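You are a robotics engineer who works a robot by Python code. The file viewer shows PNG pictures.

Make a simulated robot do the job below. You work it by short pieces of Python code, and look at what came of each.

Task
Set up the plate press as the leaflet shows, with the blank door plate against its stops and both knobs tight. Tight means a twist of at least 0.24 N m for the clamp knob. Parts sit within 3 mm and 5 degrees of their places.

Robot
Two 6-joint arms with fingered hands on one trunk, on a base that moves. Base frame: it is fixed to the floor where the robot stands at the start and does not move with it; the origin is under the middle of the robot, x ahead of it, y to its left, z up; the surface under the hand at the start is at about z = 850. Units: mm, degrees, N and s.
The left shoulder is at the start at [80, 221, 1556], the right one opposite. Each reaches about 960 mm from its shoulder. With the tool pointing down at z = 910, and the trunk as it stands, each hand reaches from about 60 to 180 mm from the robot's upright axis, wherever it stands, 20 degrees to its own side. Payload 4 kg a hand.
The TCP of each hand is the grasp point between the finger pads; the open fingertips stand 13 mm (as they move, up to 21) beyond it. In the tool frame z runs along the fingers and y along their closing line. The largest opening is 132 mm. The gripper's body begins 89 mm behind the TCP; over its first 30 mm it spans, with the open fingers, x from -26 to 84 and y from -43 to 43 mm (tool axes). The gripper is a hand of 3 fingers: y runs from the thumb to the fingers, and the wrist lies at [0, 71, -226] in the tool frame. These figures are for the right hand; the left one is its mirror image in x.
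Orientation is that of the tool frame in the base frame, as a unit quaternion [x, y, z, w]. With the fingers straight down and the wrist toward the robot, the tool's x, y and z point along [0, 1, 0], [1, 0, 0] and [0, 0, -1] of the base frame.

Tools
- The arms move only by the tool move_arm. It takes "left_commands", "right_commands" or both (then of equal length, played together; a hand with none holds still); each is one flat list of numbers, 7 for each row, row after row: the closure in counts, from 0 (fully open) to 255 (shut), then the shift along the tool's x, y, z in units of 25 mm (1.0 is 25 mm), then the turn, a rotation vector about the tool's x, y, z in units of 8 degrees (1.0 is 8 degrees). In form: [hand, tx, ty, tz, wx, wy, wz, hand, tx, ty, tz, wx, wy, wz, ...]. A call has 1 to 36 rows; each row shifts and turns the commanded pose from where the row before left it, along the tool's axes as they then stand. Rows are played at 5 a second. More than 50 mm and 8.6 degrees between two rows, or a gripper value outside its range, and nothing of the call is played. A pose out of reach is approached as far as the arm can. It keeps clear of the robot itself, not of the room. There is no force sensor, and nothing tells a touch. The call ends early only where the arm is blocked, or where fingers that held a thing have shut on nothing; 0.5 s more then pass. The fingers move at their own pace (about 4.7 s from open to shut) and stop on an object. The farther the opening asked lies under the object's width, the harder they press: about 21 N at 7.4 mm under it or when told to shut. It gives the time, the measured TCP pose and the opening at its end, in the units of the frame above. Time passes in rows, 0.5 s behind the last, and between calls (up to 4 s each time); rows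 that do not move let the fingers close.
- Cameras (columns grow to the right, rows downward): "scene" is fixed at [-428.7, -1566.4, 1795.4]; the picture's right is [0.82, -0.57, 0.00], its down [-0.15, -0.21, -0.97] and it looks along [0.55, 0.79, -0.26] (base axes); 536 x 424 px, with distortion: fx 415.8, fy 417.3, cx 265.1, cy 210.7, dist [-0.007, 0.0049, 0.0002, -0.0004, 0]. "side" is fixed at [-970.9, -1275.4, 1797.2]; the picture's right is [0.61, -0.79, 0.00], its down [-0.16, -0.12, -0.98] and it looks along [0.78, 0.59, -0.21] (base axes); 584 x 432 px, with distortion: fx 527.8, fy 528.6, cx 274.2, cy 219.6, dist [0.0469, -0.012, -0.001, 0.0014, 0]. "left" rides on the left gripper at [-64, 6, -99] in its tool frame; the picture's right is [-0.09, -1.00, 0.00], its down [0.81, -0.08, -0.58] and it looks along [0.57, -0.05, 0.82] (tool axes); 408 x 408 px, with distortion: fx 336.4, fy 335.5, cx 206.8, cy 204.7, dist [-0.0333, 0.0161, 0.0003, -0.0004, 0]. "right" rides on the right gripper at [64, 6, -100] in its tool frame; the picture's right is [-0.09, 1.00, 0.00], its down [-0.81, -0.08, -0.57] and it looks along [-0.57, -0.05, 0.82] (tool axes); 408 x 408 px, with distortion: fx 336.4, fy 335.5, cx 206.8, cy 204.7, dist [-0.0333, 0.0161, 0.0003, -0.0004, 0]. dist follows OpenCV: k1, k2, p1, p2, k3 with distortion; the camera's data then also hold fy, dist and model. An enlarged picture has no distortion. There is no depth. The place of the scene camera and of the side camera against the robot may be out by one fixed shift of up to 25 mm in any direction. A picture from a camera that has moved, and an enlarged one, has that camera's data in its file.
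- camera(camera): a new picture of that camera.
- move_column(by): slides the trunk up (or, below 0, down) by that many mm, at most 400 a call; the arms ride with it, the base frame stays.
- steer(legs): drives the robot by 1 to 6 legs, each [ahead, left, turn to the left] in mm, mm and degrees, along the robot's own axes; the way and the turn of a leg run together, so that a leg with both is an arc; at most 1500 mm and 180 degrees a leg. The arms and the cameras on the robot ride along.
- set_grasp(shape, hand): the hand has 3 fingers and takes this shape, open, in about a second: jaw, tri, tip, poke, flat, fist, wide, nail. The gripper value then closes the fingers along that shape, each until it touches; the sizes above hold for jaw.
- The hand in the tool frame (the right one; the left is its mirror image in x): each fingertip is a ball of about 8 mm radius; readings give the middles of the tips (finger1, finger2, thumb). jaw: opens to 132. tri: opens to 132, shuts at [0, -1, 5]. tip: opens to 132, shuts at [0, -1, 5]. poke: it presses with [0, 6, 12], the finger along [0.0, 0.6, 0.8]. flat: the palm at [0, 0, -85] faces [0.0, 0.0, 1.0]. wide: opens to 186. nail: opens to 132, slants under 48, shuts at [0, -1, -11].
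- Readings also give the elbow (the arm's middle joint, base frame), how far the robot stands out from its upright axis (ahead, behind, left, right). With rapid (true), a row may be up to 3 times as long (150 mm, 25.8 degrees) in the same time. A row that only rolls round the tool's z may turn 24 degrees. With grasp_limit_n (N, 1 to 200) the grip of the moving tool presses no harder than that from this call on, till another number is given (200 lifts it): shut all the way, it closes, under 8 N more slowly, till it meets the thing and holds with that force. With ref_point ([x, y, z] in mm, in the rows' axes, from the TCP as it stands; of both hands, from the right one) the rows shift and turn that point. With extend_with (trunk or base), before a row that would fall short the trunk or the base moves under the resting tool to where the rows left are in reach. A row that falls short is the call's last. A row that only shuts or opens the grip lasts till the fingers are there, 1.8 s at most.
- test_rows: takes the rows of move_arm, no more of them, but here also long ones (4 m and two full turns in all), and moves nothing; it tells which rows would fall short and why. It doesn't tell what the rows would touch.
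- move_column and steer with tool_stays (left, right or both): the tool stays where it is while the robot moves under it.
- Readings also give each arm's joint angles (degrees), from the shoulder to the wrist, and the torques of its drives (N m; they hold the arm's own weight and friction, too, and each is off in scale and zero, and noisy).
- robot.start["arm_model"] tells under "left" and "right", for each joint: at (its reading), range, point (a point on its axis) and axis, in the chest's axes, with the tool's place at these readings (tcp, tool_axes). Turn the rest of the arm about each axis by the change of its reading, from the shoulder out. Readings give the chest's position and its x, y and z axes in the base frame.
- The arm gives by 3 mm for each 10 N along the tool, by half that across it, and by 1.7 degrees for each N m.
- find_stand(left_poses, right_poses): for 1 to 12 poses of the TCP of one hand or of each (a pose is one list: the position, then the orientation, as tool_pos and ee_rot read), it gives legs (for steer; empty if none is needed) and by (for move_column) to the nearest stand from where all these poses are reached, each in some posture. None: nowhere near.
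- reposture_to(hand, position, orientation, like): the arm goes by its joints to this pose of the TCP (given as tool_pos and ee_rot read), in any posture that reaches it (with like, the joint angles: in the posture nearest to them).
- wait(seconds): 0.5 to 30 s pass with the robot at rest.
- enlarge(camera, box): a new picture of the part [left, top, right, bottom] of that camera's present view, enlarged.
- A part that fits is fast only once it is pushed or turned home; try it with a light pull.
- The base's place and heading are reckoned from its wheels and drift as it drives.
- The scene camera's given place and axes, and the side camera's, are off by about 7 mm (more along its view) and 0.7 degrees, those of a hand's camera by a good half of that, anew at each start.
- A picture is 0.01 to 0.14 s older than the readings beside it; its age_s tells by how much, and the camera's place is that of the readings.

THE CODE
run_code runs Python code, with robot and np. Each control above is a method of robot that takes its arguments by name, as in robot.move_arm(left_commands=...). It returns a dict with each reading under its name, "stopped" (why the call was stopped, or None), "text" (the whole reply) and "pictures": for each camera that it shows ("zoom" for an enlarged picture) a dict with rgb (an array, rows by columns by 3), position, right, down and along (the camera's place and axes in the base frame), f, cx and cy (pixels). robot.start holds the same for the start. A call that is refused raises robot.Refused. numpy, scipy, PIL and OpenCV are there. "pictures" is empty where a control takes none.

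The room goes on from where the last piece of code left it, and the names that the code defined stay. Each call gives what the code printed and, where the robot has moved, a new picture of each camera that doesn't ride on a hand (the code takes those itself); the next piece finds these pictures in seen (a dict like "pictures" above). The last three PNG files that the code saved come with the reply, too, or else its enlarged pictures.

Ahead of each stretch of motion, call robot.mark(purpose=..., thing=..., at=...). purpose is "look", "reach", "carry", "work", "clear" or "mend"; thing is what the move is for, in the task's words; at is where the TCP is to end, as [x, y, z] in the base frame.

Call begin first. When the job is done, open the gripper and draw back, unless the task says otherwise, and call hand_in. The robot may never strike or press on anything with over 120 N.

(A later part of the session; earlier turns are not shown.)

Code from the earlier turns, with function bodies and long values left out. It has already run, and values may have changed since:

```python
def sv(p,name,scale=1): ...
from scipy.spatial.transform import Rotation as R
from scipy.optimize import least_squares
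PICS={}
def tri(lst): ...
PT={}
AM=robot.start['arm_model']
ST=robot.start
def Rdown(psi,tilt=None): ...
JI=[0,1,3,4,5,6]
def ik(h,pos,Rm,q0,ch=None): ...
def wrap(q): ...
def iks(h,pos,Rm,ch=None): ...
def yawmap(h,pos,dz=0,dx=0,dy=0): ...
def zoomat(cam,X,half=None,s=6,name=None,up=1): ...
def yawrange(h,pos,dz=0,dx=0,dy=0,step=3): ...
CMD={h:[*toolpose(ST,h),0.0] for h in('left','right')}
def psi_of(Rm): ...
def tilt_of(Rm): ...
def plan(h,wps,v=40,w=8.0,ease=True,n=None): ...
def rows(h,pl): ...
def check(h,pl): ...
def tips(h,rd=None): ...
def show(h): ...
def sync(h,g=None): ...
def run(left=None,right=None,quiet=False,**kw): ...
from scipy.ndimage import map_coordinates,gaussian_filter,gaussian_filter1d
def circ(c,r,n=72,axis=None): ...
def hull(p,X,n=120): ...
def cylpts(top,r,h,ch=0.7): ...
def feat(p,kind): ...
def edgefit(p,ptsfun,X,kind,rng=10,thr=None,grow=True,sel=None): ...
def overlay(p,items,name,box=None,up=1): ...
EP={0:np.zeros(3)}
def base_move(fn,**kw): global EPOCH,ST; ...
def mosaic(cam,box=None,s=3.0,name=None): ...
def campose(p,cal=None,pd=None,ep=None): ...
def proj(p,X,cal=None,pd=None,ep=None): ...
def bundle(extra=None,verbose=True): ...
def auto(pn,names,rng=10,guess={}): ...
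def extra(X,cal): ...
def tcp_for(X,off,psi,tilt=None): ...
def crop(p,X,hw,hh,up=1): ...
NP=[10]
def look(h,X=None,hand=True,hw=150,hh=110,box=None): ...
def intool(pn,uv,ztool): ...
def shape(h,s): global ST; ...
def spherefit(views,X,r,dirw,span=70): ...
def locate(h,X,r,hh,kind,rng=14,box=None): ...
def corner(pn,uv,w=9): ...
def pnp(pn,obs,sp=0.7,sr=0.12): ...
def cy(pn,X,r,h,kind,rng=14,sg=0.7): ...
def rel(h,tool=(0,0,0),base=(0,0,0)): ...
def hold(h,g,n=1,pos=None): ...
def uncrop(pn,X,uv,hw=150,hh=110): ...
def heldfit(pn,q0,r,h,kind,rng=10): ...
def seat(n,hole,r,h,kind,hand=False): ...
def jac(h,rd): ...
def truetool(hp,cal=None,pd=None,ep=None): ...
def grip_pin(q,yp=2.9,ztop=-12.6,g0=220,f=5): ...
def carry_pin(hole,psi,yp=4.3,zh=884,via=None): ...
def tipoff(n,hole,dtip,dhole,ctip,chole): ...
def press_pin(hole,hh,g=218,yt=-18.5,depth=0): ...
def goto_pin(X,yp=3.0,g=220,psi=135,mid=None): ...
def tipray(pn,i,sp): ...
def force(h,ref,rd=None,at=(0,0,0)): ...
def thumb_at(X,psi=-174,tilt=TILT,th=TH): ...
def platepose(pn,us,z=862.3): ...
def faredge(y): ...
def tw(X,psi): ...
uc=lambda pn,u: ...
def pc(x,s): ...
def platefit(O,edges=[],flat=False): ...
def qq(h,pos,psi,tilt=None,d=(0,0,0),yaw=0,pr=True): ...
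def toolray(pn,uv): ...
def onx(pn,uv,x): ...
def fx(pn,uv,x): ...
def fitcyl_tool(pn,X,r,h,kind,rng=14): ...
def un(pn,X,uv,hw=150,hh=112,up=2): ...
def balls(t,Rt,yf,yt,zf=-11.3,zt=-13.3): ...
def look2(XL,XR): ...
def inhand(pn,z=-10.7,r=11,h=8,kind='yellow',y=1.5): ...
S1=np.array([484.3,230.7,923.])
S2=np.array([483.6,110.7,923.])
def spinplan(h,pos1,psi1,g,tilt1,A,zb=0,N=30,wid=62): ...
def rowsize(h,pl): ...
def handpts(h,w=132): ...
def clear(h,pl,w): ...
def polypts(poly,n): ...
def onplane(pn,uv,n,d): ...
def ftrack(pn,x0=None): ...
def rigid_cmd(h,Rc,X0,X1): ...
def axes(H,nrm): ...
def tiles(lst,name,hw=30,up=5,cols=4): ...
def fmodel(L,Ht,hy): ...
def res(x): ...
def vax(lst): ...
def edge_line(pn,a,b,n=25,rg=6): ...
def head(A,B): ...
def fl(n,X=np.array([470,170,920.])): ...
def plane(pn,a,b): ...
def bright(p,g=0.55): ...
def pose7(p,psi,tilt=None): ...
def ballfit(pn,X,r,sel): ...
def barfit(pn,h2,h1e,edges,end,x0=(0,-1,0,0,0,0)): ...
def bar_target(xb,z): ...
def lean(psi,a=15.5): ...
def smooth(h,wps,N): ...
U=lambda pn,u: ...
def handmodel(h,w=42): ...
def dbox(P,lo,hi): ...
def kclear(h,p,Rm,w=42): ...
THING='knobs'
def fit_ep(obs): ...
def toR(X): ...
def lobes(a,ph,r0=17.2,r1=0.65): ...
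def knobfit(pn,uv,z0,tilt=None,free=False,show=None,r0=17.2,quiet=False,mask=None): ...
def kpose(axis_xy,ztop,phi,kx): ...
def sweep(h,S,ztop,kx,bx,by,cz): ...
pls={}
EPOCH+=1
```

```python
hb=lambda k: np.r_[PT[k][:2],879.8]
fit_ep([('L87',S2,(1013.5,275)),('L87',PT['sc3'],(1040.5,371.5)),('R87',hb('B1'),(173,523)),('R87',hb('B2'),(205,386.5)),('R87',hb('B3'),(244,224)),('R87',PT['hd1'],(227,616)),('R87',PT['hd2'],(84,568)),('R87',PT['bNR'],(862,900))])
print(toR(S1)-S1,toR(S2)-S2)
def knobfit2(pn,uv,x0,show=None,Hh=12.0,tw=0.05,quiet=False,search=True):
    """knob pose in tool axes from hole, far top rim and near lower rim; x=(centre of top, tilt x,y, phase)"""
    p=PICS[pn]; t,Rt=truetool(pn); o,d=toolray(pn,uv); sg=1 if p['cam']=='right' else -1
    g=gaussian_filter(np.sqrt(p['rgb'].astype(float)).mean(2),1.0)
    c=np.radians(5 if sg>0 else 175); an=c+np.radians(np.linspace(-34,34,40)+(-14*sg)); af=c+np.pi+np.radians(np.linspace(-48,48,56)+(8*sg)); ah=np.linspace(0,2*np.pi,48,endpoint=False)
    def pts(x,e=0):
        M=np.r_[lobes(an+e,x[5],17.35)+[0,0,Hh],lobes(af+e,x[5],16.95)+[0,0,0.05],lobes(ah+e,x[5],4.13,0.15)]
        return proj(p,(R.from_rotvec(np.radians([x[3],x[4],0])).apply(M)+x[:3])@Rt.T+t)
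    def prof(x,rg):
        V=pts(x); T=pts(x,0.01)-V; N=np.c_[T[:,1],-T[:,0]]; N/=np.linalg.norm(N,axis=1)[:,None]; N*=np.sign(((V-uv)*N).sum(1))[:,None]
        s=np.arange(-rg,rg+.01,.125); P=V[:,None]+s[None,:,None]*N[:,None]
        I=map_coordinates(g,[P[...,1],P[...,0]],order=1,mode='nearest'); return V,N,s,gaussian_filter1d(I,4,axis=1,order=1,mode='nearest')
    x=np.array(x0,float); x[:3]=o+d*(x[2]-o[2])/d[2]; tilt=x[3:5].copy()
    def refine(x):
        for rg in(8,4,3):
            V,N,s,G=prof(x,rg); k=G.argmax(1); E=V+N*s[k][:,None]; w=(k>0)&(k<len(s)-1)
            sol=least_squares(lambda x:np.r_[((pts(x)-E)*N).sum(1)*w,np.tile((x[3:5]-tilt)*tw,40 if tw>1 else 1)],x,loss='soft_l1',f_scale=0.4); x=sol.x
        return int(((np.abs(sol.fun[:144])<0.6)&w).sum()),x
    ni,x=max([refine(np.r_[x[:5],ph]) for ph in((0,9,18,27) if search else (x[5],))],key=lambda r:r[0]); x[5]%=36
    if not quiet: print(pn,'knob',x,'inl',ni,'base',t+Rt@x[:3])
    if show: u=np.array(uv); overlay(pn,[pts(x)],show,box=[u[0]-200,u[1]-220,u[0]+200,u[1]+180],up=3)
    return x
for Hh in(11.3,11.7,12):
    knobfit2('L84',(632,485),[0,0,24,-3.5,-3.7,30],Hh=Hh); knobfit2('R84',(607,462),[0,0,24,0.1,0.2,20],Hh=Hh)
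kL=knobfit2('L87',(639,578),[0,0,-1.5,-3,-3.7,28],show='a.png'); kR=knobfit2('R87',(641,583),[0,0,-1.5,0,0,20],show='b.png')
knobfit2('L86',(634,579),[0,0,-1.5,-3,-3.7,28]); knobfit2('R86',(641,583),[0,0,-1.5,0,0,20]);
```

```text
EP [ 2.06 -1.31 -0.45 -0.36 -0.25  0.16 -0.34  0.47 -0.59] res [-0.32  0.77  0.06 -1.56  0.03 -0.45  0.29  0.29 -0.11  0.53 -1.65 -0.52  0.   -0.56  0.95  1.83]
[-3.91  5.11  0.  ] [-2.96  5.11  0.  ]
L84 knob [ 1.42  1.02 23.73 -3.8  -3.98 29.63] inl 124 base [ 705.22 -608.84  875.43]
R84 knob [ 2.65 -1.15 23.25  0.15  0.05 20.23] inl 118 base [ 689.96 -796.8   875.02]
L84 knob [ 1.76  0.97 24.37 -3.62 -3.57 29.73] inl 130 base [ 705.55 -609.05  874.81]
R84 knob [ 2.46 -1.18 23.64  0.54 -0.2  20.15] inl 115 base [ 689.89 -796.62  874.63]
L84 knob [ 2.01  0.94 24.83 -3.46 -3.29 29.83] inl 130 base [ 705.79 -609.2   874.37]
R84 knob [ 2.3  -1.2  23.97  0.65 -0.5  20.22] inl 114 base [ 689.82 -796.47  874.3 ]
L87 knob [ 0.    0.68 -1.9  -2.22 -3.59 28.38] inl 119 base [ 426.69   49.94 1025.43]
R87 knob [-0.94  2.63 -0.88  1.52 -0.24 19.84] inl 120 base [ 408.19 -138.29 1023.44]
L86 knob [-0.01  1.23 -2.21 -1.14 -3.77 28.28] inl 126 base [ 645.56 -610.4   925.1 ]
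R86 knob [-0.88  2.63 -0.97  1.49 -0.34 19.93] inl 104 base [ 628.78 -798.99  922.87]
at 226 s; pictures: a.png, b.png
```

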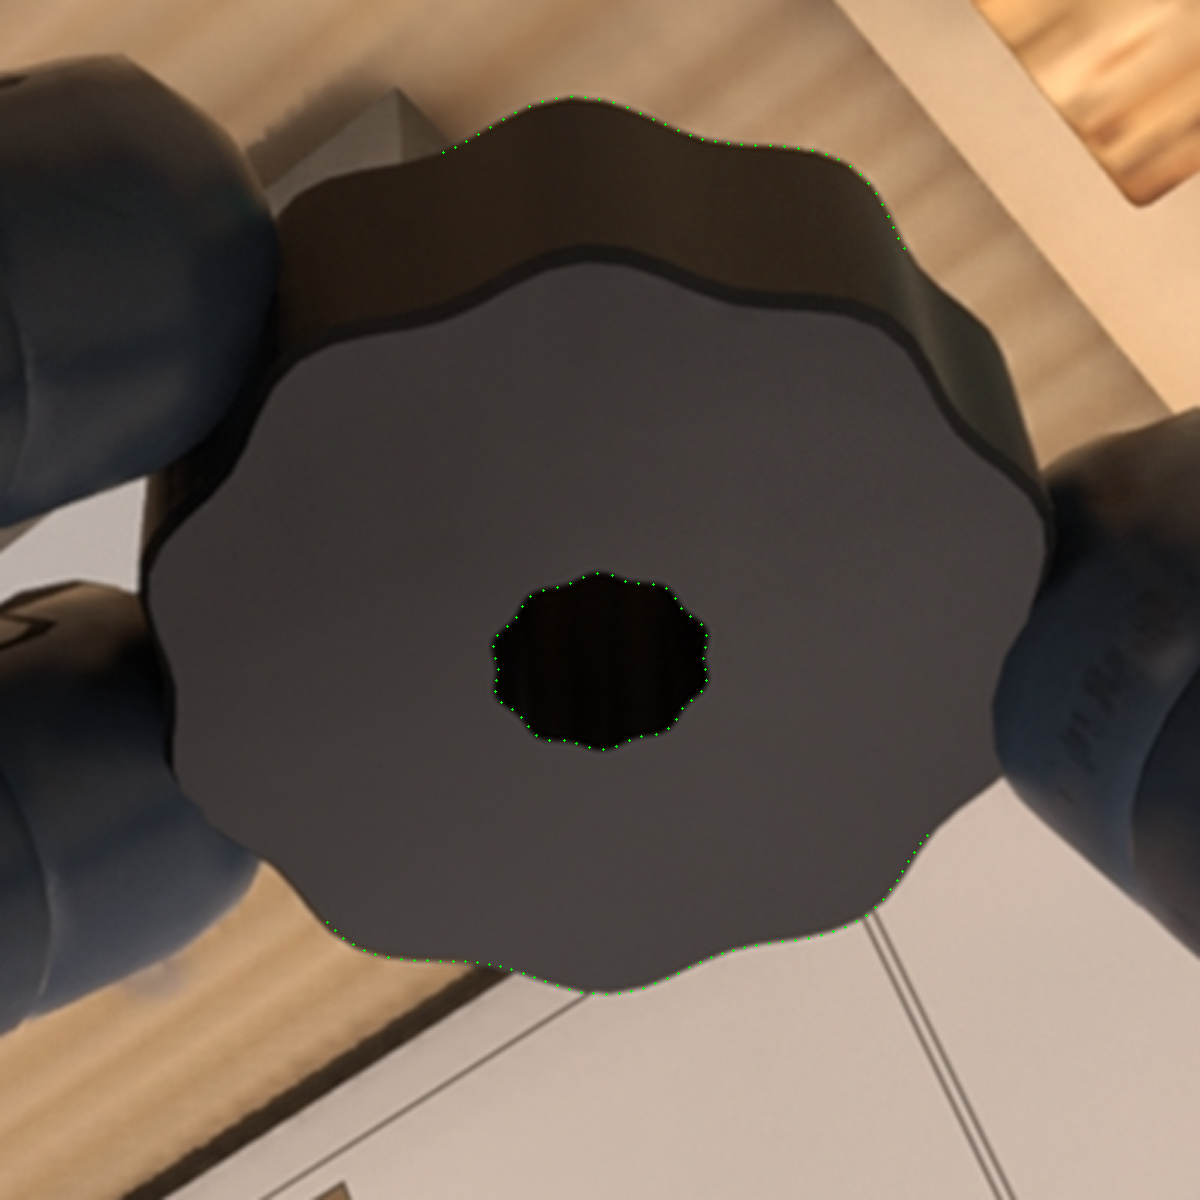

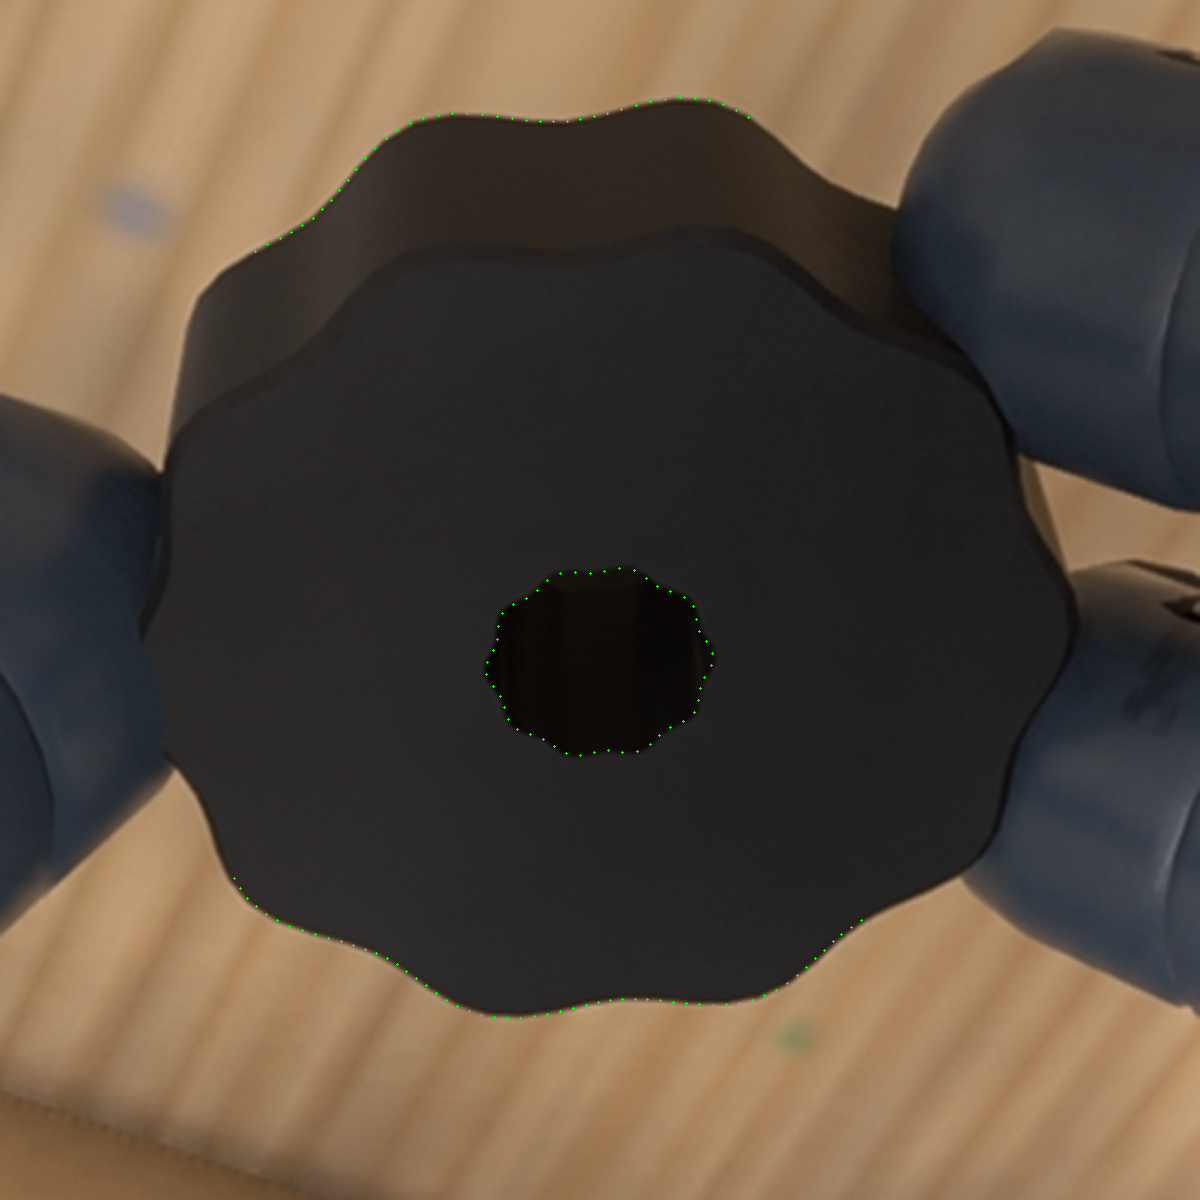

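```python
kL=np.array([0,0.7,-1.9,-2.2,-3.8]); kR=np.array([-0.9,2.6,-0.9,1.1,0.2])
def krow(h,A,ztop,phi,kx,g):
    p,Rm=kpose(A,ztop,phi,kx); return (p,Rm,g,phi+wrap(psi_of(Rm)-phi))
def jtrace(h,pl):
    q=np.array(ST[h+'_joint angles'],float); Q=[]
    for p,Rm,_,_ in pl:
        q,ok=ik(h,p,Rm,q); Q.append(np.r_[q[JI],ok])
    return np.array(Q)
A1=toR(S1)
hv=krow('left',A1,923+24+7,140,kL,255); print(hv[0],hv[3],tilt_of(hv[1]))
pa=spinplan('left',hv[0],hv[3],255,tilt_of(hv[1]),16,zb=0,N=36,wid=70); print(rowsize('left',pa)); print(np.array([p[0] for p in pa])[::3])
st=[krow('left',A1,945,ph,kL,255) for ph in np.linspace(140,-180,17)]
Q=jtrace('left',pa+st); print(np.round(Q[::2]).astype(int))
print(robot.test_rows(left_commands=rows('left',pa[1::2]+st))['text'])
```

```text
[480.9  235.22 952.13] 140.0 [-4.33  0.76  0.  ]
(np.float64(16.974111933361097), np.float64(8.154801523809985))
[[ 423.18   59.24 1022.07]
 [ 413.34   86.61 1012.97]
 [ 402.51  103.29 1001.65]
 [ 392.56  109.98  990.77]
 [ 382.61  112.15  982.53]
 [ 372.81  114.14  977.77]
 [ 366.8   117.63  975.8 ]
 [ 369.85  123.43  974.7 ]
 [ 384.88  133.55  972.45]
 [ 410.3   151.14  968.25]
 [ 441.02  178.8   962.36]
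 [ 470.67  217.18  955.25]]
[[ -47   23   71  -43  -93  -86    1]
 [ -45   22   72  -41 -100  -75    1]
 [ -44   20   74  -37 -106  -62    1]
 [ -42   19   75  -30 -111  -47    1]
 [ -40   18   76  -22 -114  -32    1]
 [ -38   16   77  -12 -116  -17    1]
 [ -36   15   78   -2 -116   -2    1]
 [ -34   14   79    9 -116   13    1]
 [ -32   13   80   19 -114   28    1]
 [ -30   13   80   27 -110   43    1]
 [ -28   12   80   34 -106   56    1]
 [ -26   11   80   39  -99   69    1]
 [ -24   11   80   42  -92   81    1]
 [ -22   11   80   43  -84   92    1]
 [ -19   11   79   42  -76  104    1]
 [ -17   10   79   39  -68  115    1]
 [ -15   11   78   35  -60  128    1]
 [ -13   11   77   28  -55  141    1]
 [ -12   11   75   27  -52  143    1]
 [  -9   19   64   42  -75  101    1]
 [ -10   31   45   38  -95   68    1]
 [ -14   46   17   20 -101   32    1]
 [ -20   47   15   -3 -104    1    0]
 [ -24   35   37  -27 -106  -34    1]
 [ -27   23   58  -41  -91  -69    1]
 [ -25   13   72  -39  -67 -104    1]
 [ -19    9   78  -13  -46 -154    1]]
left hand would fall short: row 6, 7, 8, 9 (row 6: joint 5 at its end (1 is at the shoulder); short by 9.0 mm and 16.0 degrees; another posture of the arm reaches the last pose; with extend_with the robot looks for a place from which the rows are in reach)
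left fingertips at the last pose, as now bent (base frame): [[461.0, 247.0, 937.0], [462.0, 223.0, 938.0], [505.0, 235.0, 940.0]]
at 226 s; pictures: scene, side
```

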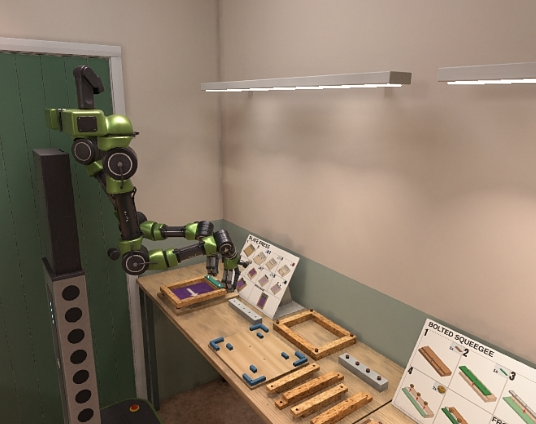

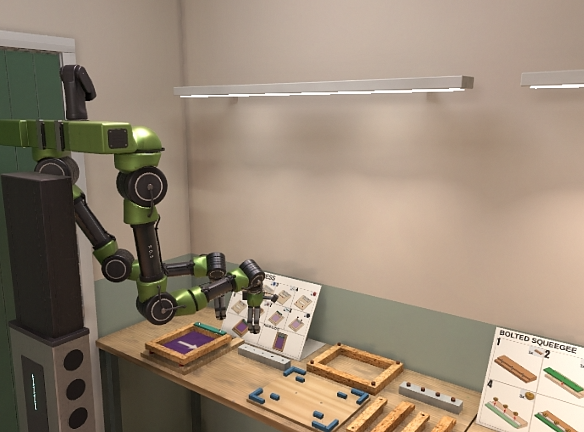

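```python
THING='left knob'
hv=krow('left',A1,923+24+6,-55,kL,255); tl=tilt_of(hv[1])
pl=plan('left',[(hv[0]+[-4,-16,22],-59,255,tl),(hv[0],hv[3],255,tl)],v=24); check('left',pl)
robot.mark(purpose='carry',thing=THING,at=[float(x) for x in hv[0]-[0,0,8]])
run(left=pl); n=look('left',S1+[0,0,12])
```

```text
left rows 13 margins [22 19 15 12  9  6  3  2  1  1  2  5  6] q end [ -23.92   35.86    0.     37.96  -24.54 -108.66  -30.75]
every row is in reach
left t 229.0 pos [481.8 235.9 953.3] err [ 1.75 -0.61  2.17] psi -55.16 tilt [ 3.92 -1.77] w 29.4 tips [[-12.0, 21.8, 5.2], [12.0, 21.1, 4.7], [0.1, -22.4, 3.8]] 
   q [-24.0, 34.2, 0.0, 41.7, -24.8, -110.4, -31.8] tau [-1.76, 15.5, 0.97, 4.0, -0.34, -0.63, -0.23] chest [-79.9, 165.6, 1585.3]
  >> left joints allow a turn about the tool's z of: [140.0, -210.0]
pictures 88
at 229 s; pictures: scene, side, a.png, b.png, c.png
```

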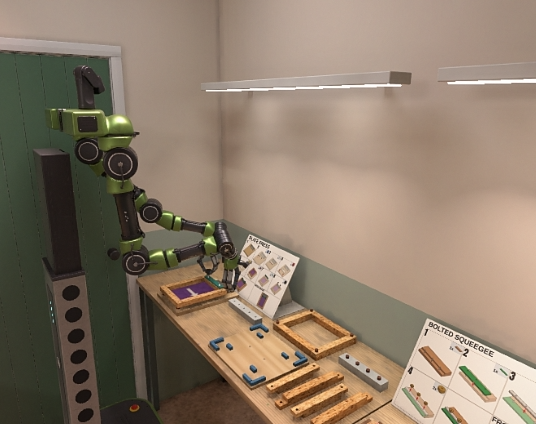

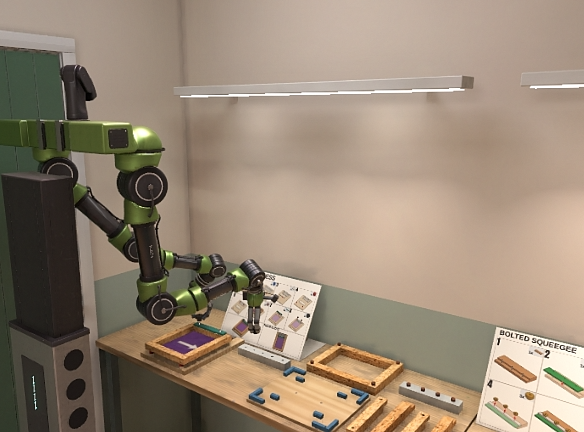

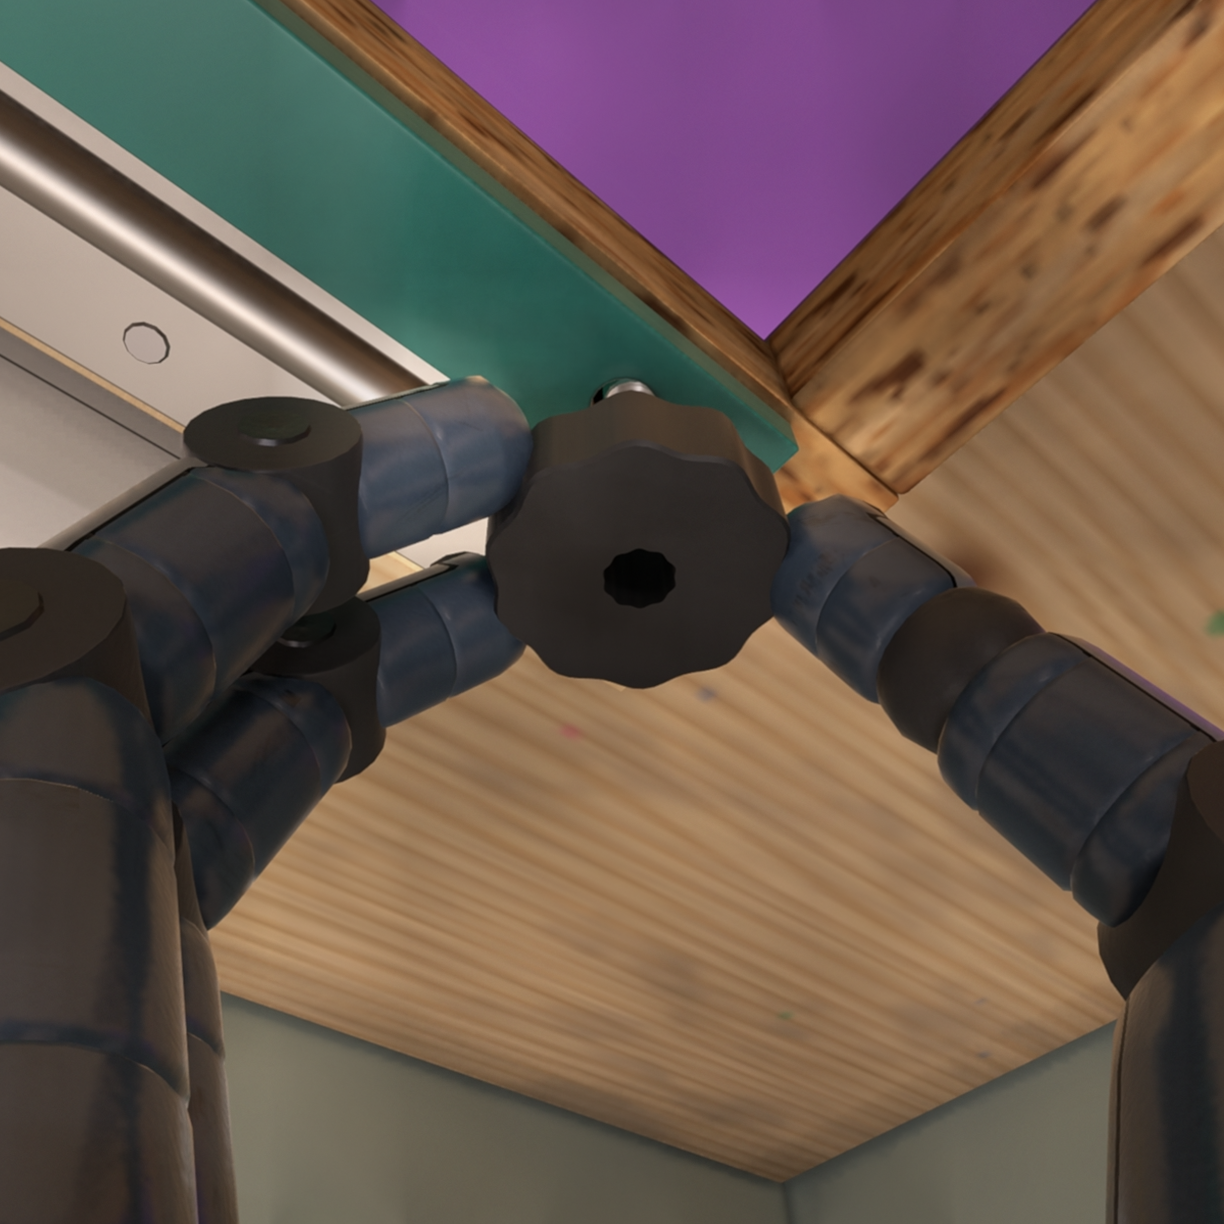

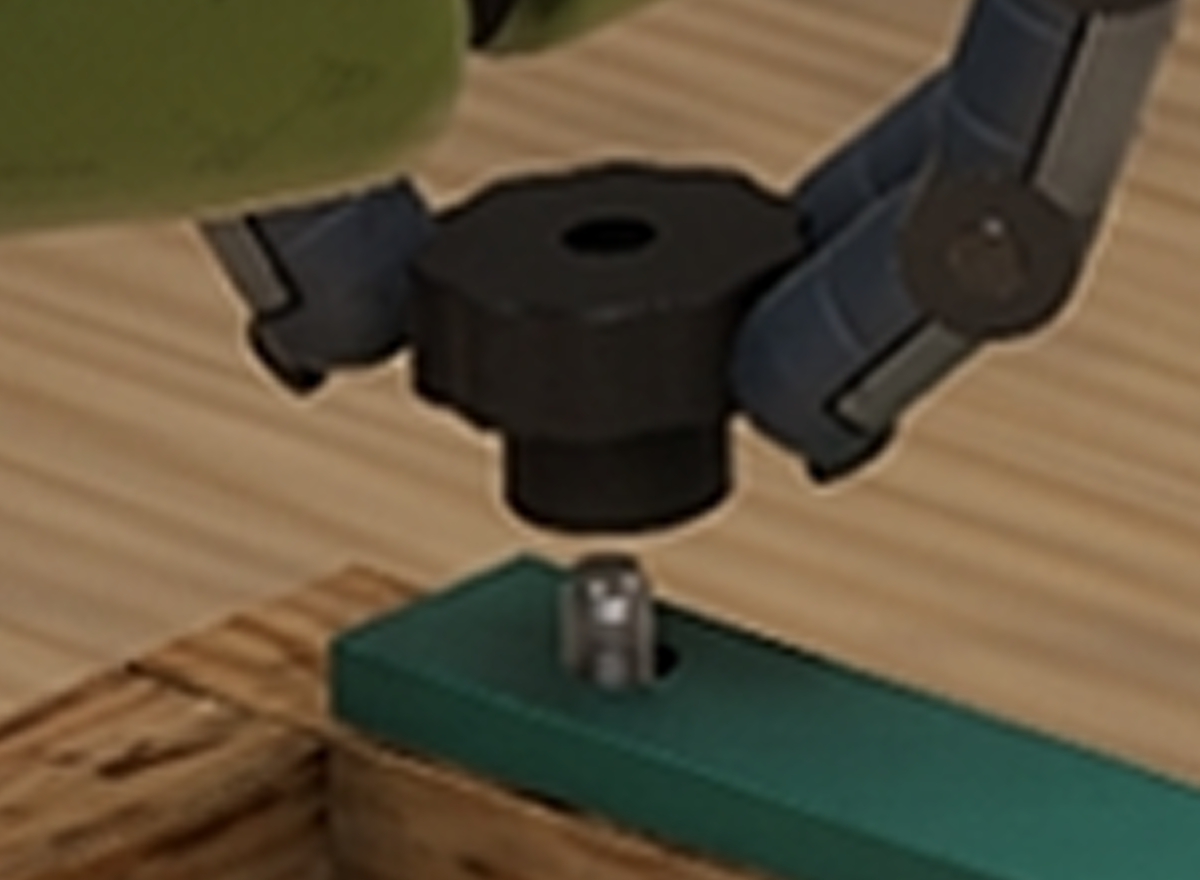

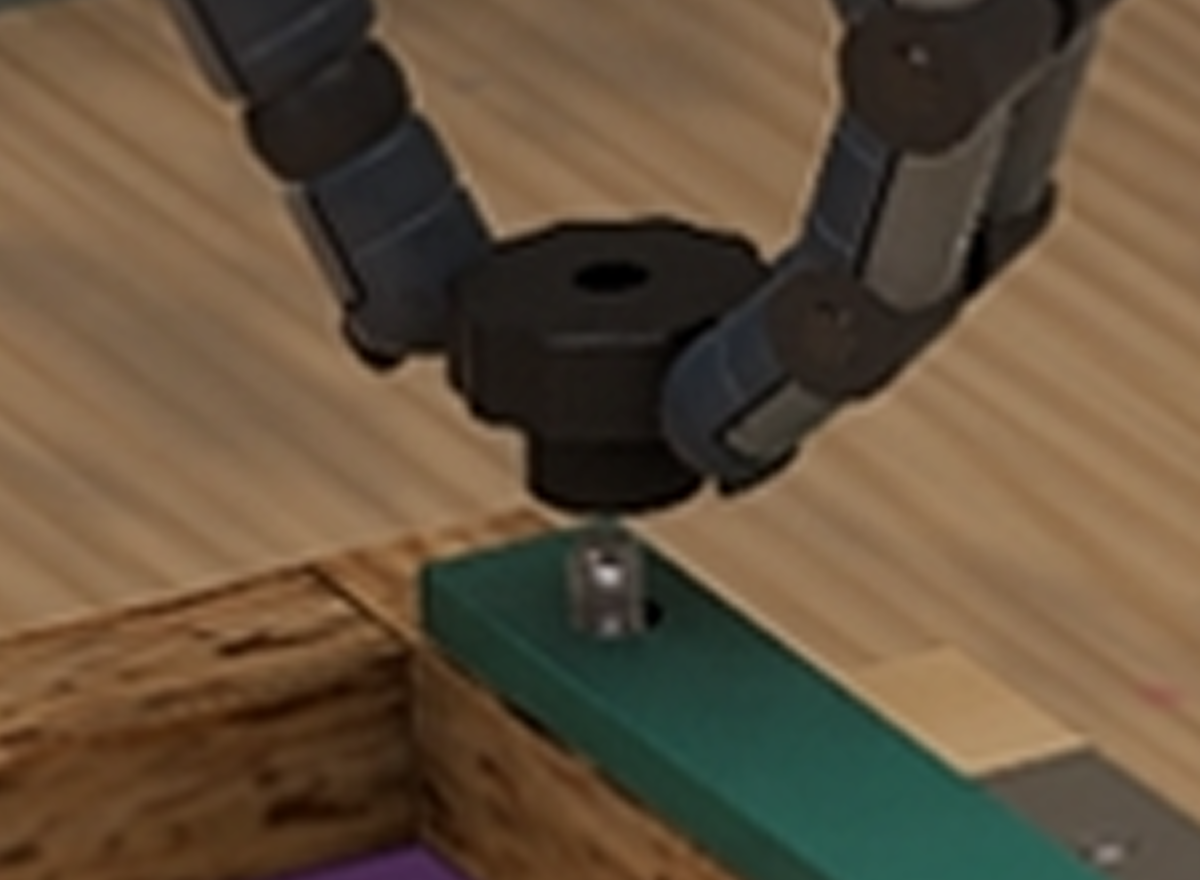

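```python
X=S1+[0,0,12]; U=lambda pn,u:(pn,uncrop(pn,X,u))
t,Rt=pnp('H88',[(PT['sc2'],(146.5,343),1.5),(PT['dot1'],(571,732),3),(PT['dot2'],(706,693),3),(np.r_[S1[:2],914],(629,405),2),(np.array([770.2,568.6,850.3]),(782,1184),3)],sp=1.5)
k=knobfit2('H88',(639,578),np.r_[kL,28])
print('top',tri([U('D88',(609,235)),U('C88',(610,275)),('H88',(639,578))]),tri([U('D88',(609,235)),U('C88',(610,275))]))
print('hub',tri([U('D88',(618,486)),U('C88',(616,478))]),'stud',tri([U('D88',(606,568)),U('C88',(603,543))]))
for pn,us in(('D88',((609,235),(618,486),(606,568))),('C88',((610,275),(616,478),(603,543)))):
    o=campose(PICS[pn])[0]; v=(S1-o)*[1,1,0]; v/=np.linalg.norm(v); print(pn,[onplane(*U(pn,u),v,S1@v)-S1*[1,1,0] for u in us])
```

```text
pnp H88 pd [ 0.26  1.35 -0.81  0.12 -0.01  0.02] res [-0.89 -1.12  1.45 -3.3   1.93 -1.68  0.54  4.83  0.08 -1.19] 
  true tool [485.04 231.13 952.58] minus reading [ 3.24 -4.77 -0.72] psi -55.71 [ 3.84 -1.62]
H88 knob [-1.47  0.84 -4.13 -3.09 -5.16 27.89] inl 97 base [484.19 229.33 956.58]
top [485.68 230.56 954.  ] [485.73 230.45 954.04]
hub [485.66 230.3  930.57] stud [483.83 230.24 923.49]
D88 [array([  0.87,  -0.84, 954.19]), array([  0.9 ,  -0.87, 930.81]), array([ -0.02,   0.02, 923.24])]
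C88 [array([  1.23,  -0.63, 954.39]), array([  1.24,  -0.63, 930.72]), array([ -0.19,   0.1 , 923.2 ])]
at 229 s; pictures: none, as the robot has not moved
```

```python
A1=toR(S1)-[1.4,-0.2,0]; ZL=1.1; ref=ST
run(left=[krow('left',A1,z-ZL,-55,kL,255) for z in(952,949,946.5,944.6,944.6)]); print(force('left',ref))
def ktop(n,S,z0,cams='DC',pr=True):
    """height and side offset of a knob from its dark centre hole in the fixed cameras"""
    out=[]
    for c in cams:
        pn=f'{c}{n}'; p=PICS[pn]; g=p['rgb'].astype(float).mean(2); o=campose(p)[0]; v=(S-o)*[1,1,0]; v/=np.linalg.norm(v); e=np.array([v[1],-v[0],0]); best=[]
        inn=np.r_[circ([0,0,0],1.2,8),circ([0,0,0],3.0,24)]; outr=np.r_[circ([0,0,0],5.6,24),circ([0,0,0],7,24)]
        def sc(a,z):
            X=np.r_[S[:2],z]+a*e; f=lambda P:(lambda u:map_coordinates(g,[u[:,1],u[:,0]],order=1))(proj(p,P+X)); I,O=f(inn),f(outr)
            return (O.mean()-I.mean()-1.0*O.std()-0.5*I.std())/(O.mean()+15)
        s,a,z=max((sc(a,z),a,z) for a in np.arange(-3,3.1,.5) for z in z0+np.arange(-7,7.1,.5))
        s,a,z=max((sc(a_,z_),a_,z_) for a_ in a+np.arange(-.5,.51,.1) for z_ in z+np.arange(-.5,.51,.05))
        out.append((c,round(s,2),round(a,2),round(z,2)))
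    if pr: print('knob (camera, score, sideways, top z)',[(c,float(s),float(a),float(z)) for c,s,a,z in out])
    return out
ktop(88,S1,954); n=look('left',S1+[0,0,12]); ktop(n,S1,945);
```

```text
left t 230.1 pos [480.5 236.  942.4] err [ 1.85 -0.71  0.77] psi -55.16 tilt [ 3.92 -1.77] w 29.1 tips [[-12.0, 21.8, 5.2], [12.0, 21.1, 4.7], [0.1, -22.4, 3.8]] 
   q [-24.1, 34.9, 0.0, 38.5, -24.5, -108.3, -30.7] tau [-2.34, 15.03, 1.51, 3.75, -0.33, -0.59, -0.17] chest [-79.8, 165.5, 1585.3]
  >> left joints allow a turn about the tool's z of: [140.0, -210.0]
[-0.16  0.06  0.58]
knob (camera, score, sideways, top z) [('D', 0.56, 1.1, 954.15), ('C', 0.54, 1.4, 954.2)]
pictures 89
knob (camera, score, sideways, top z) [('D', 0.58, -0.1, 943.35), ('C', 0.53, -0.0, 943.65)]
at 230 s; pictures: scene, side, a.png, b.png, c.png
```

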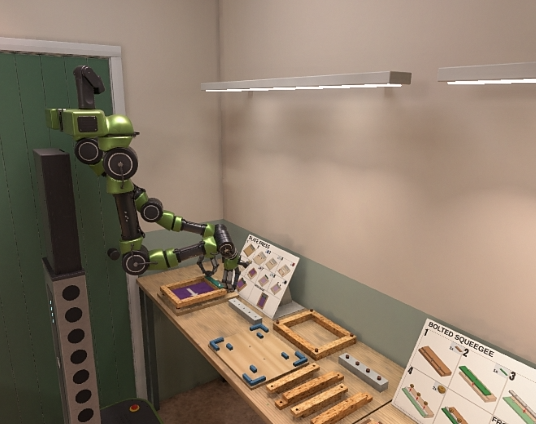

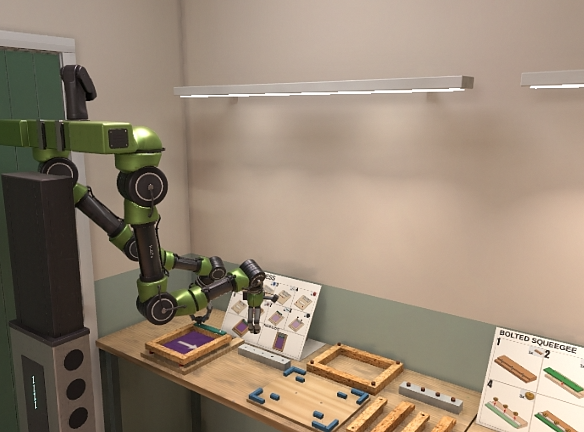

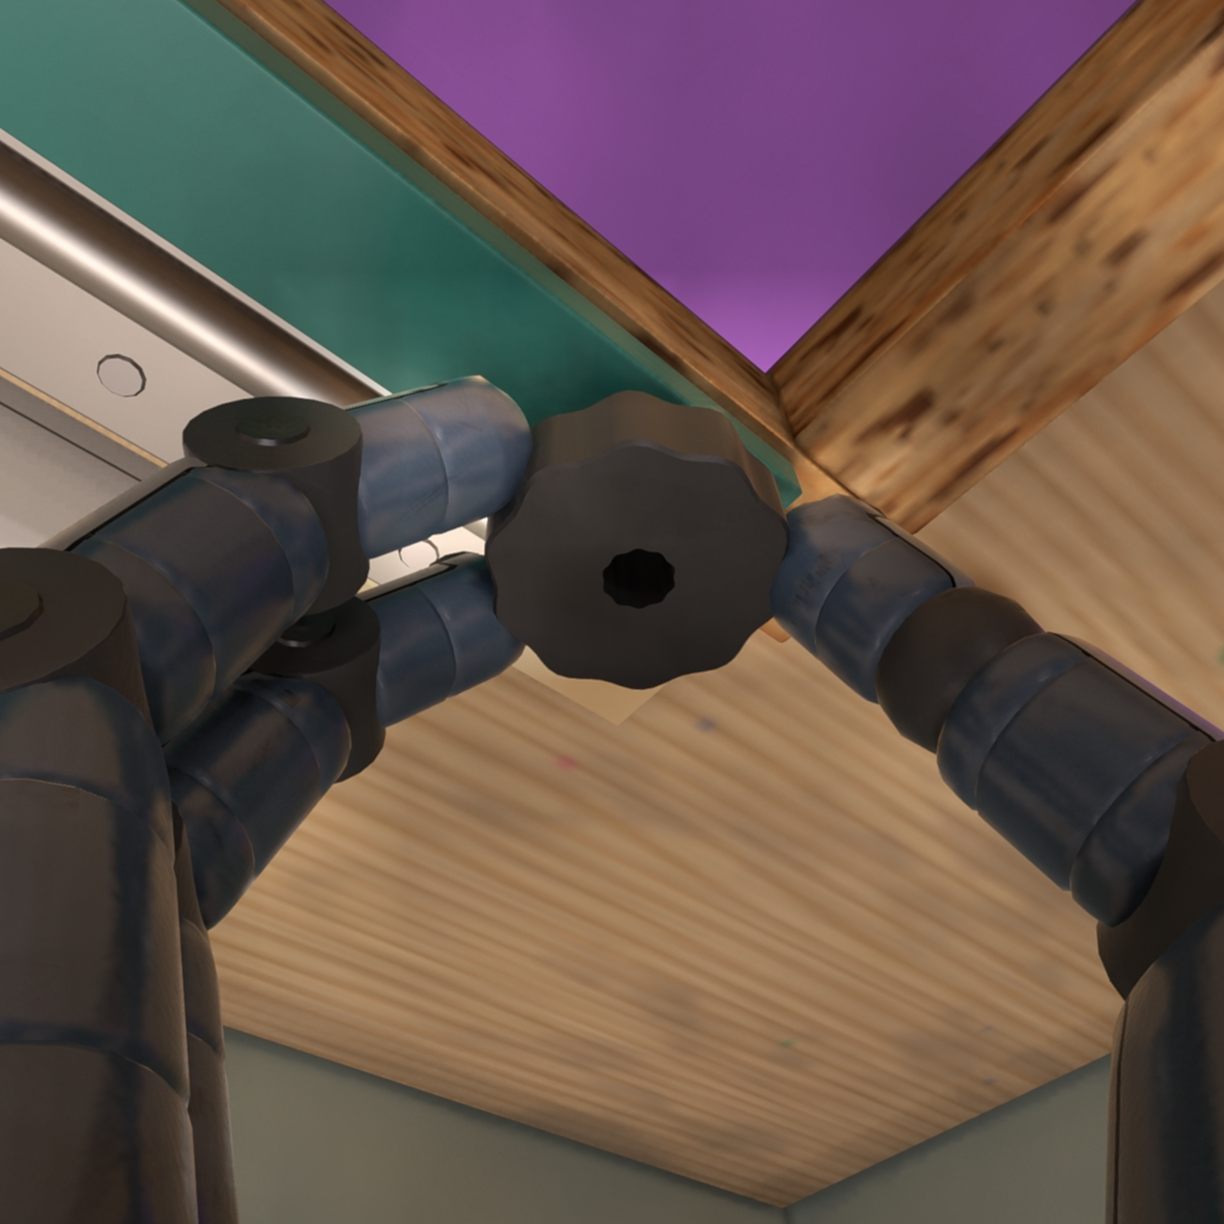

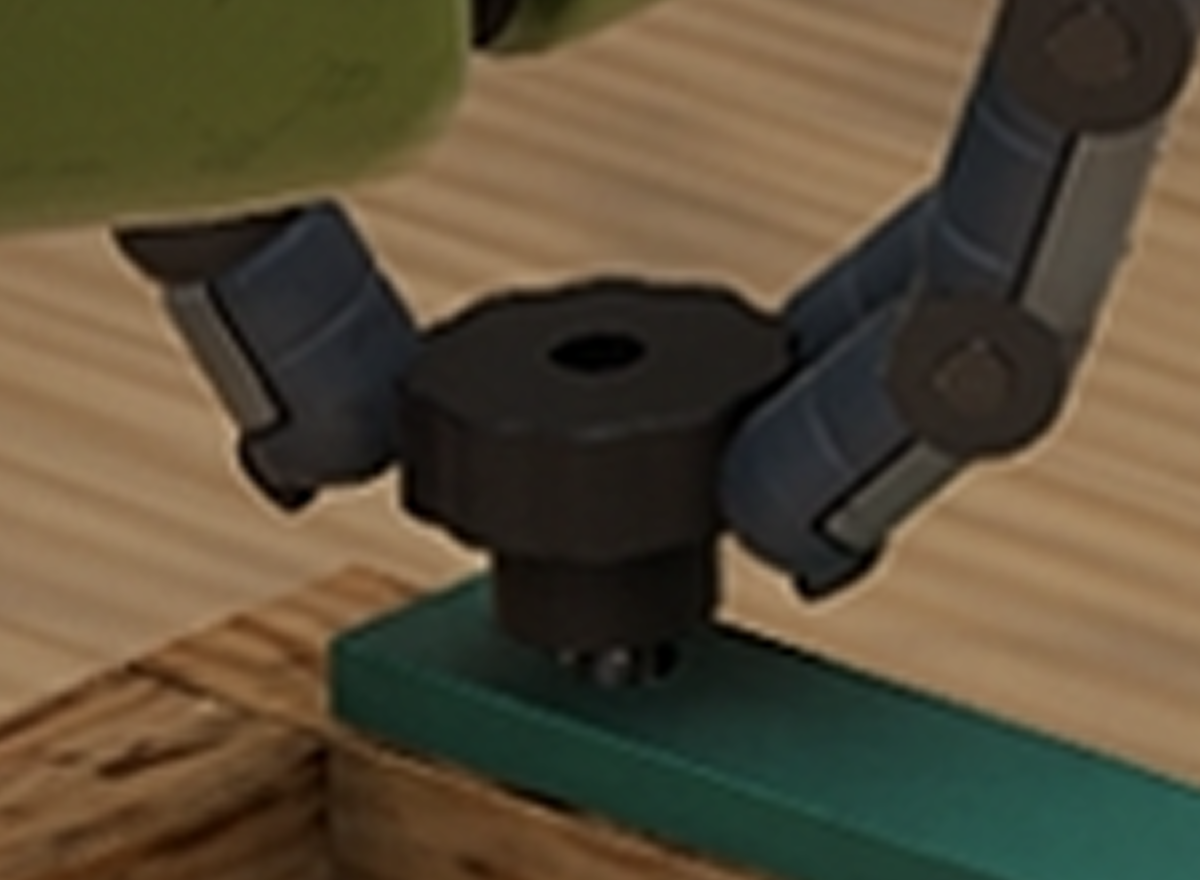

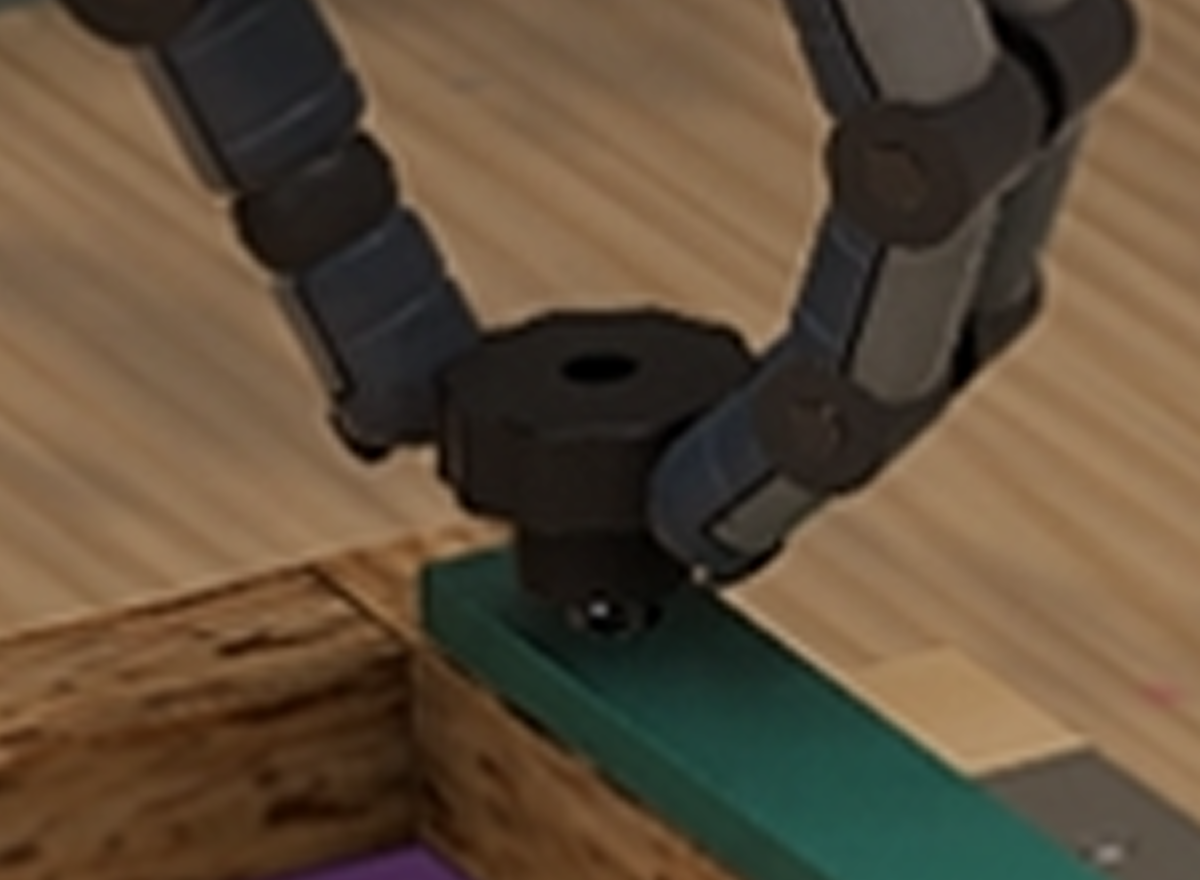

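```python
n=look('left',S1+[0,0,12]); ktop(n,S1,943)
```

```text
pictures 90
knob (camera, score, sideways, top z) [('D', 0.58, -0.2, 943.35), ('C', 0.52, -0.0, 943.65)]
at 230 s; pictures: a.png, b.png, c.png
```

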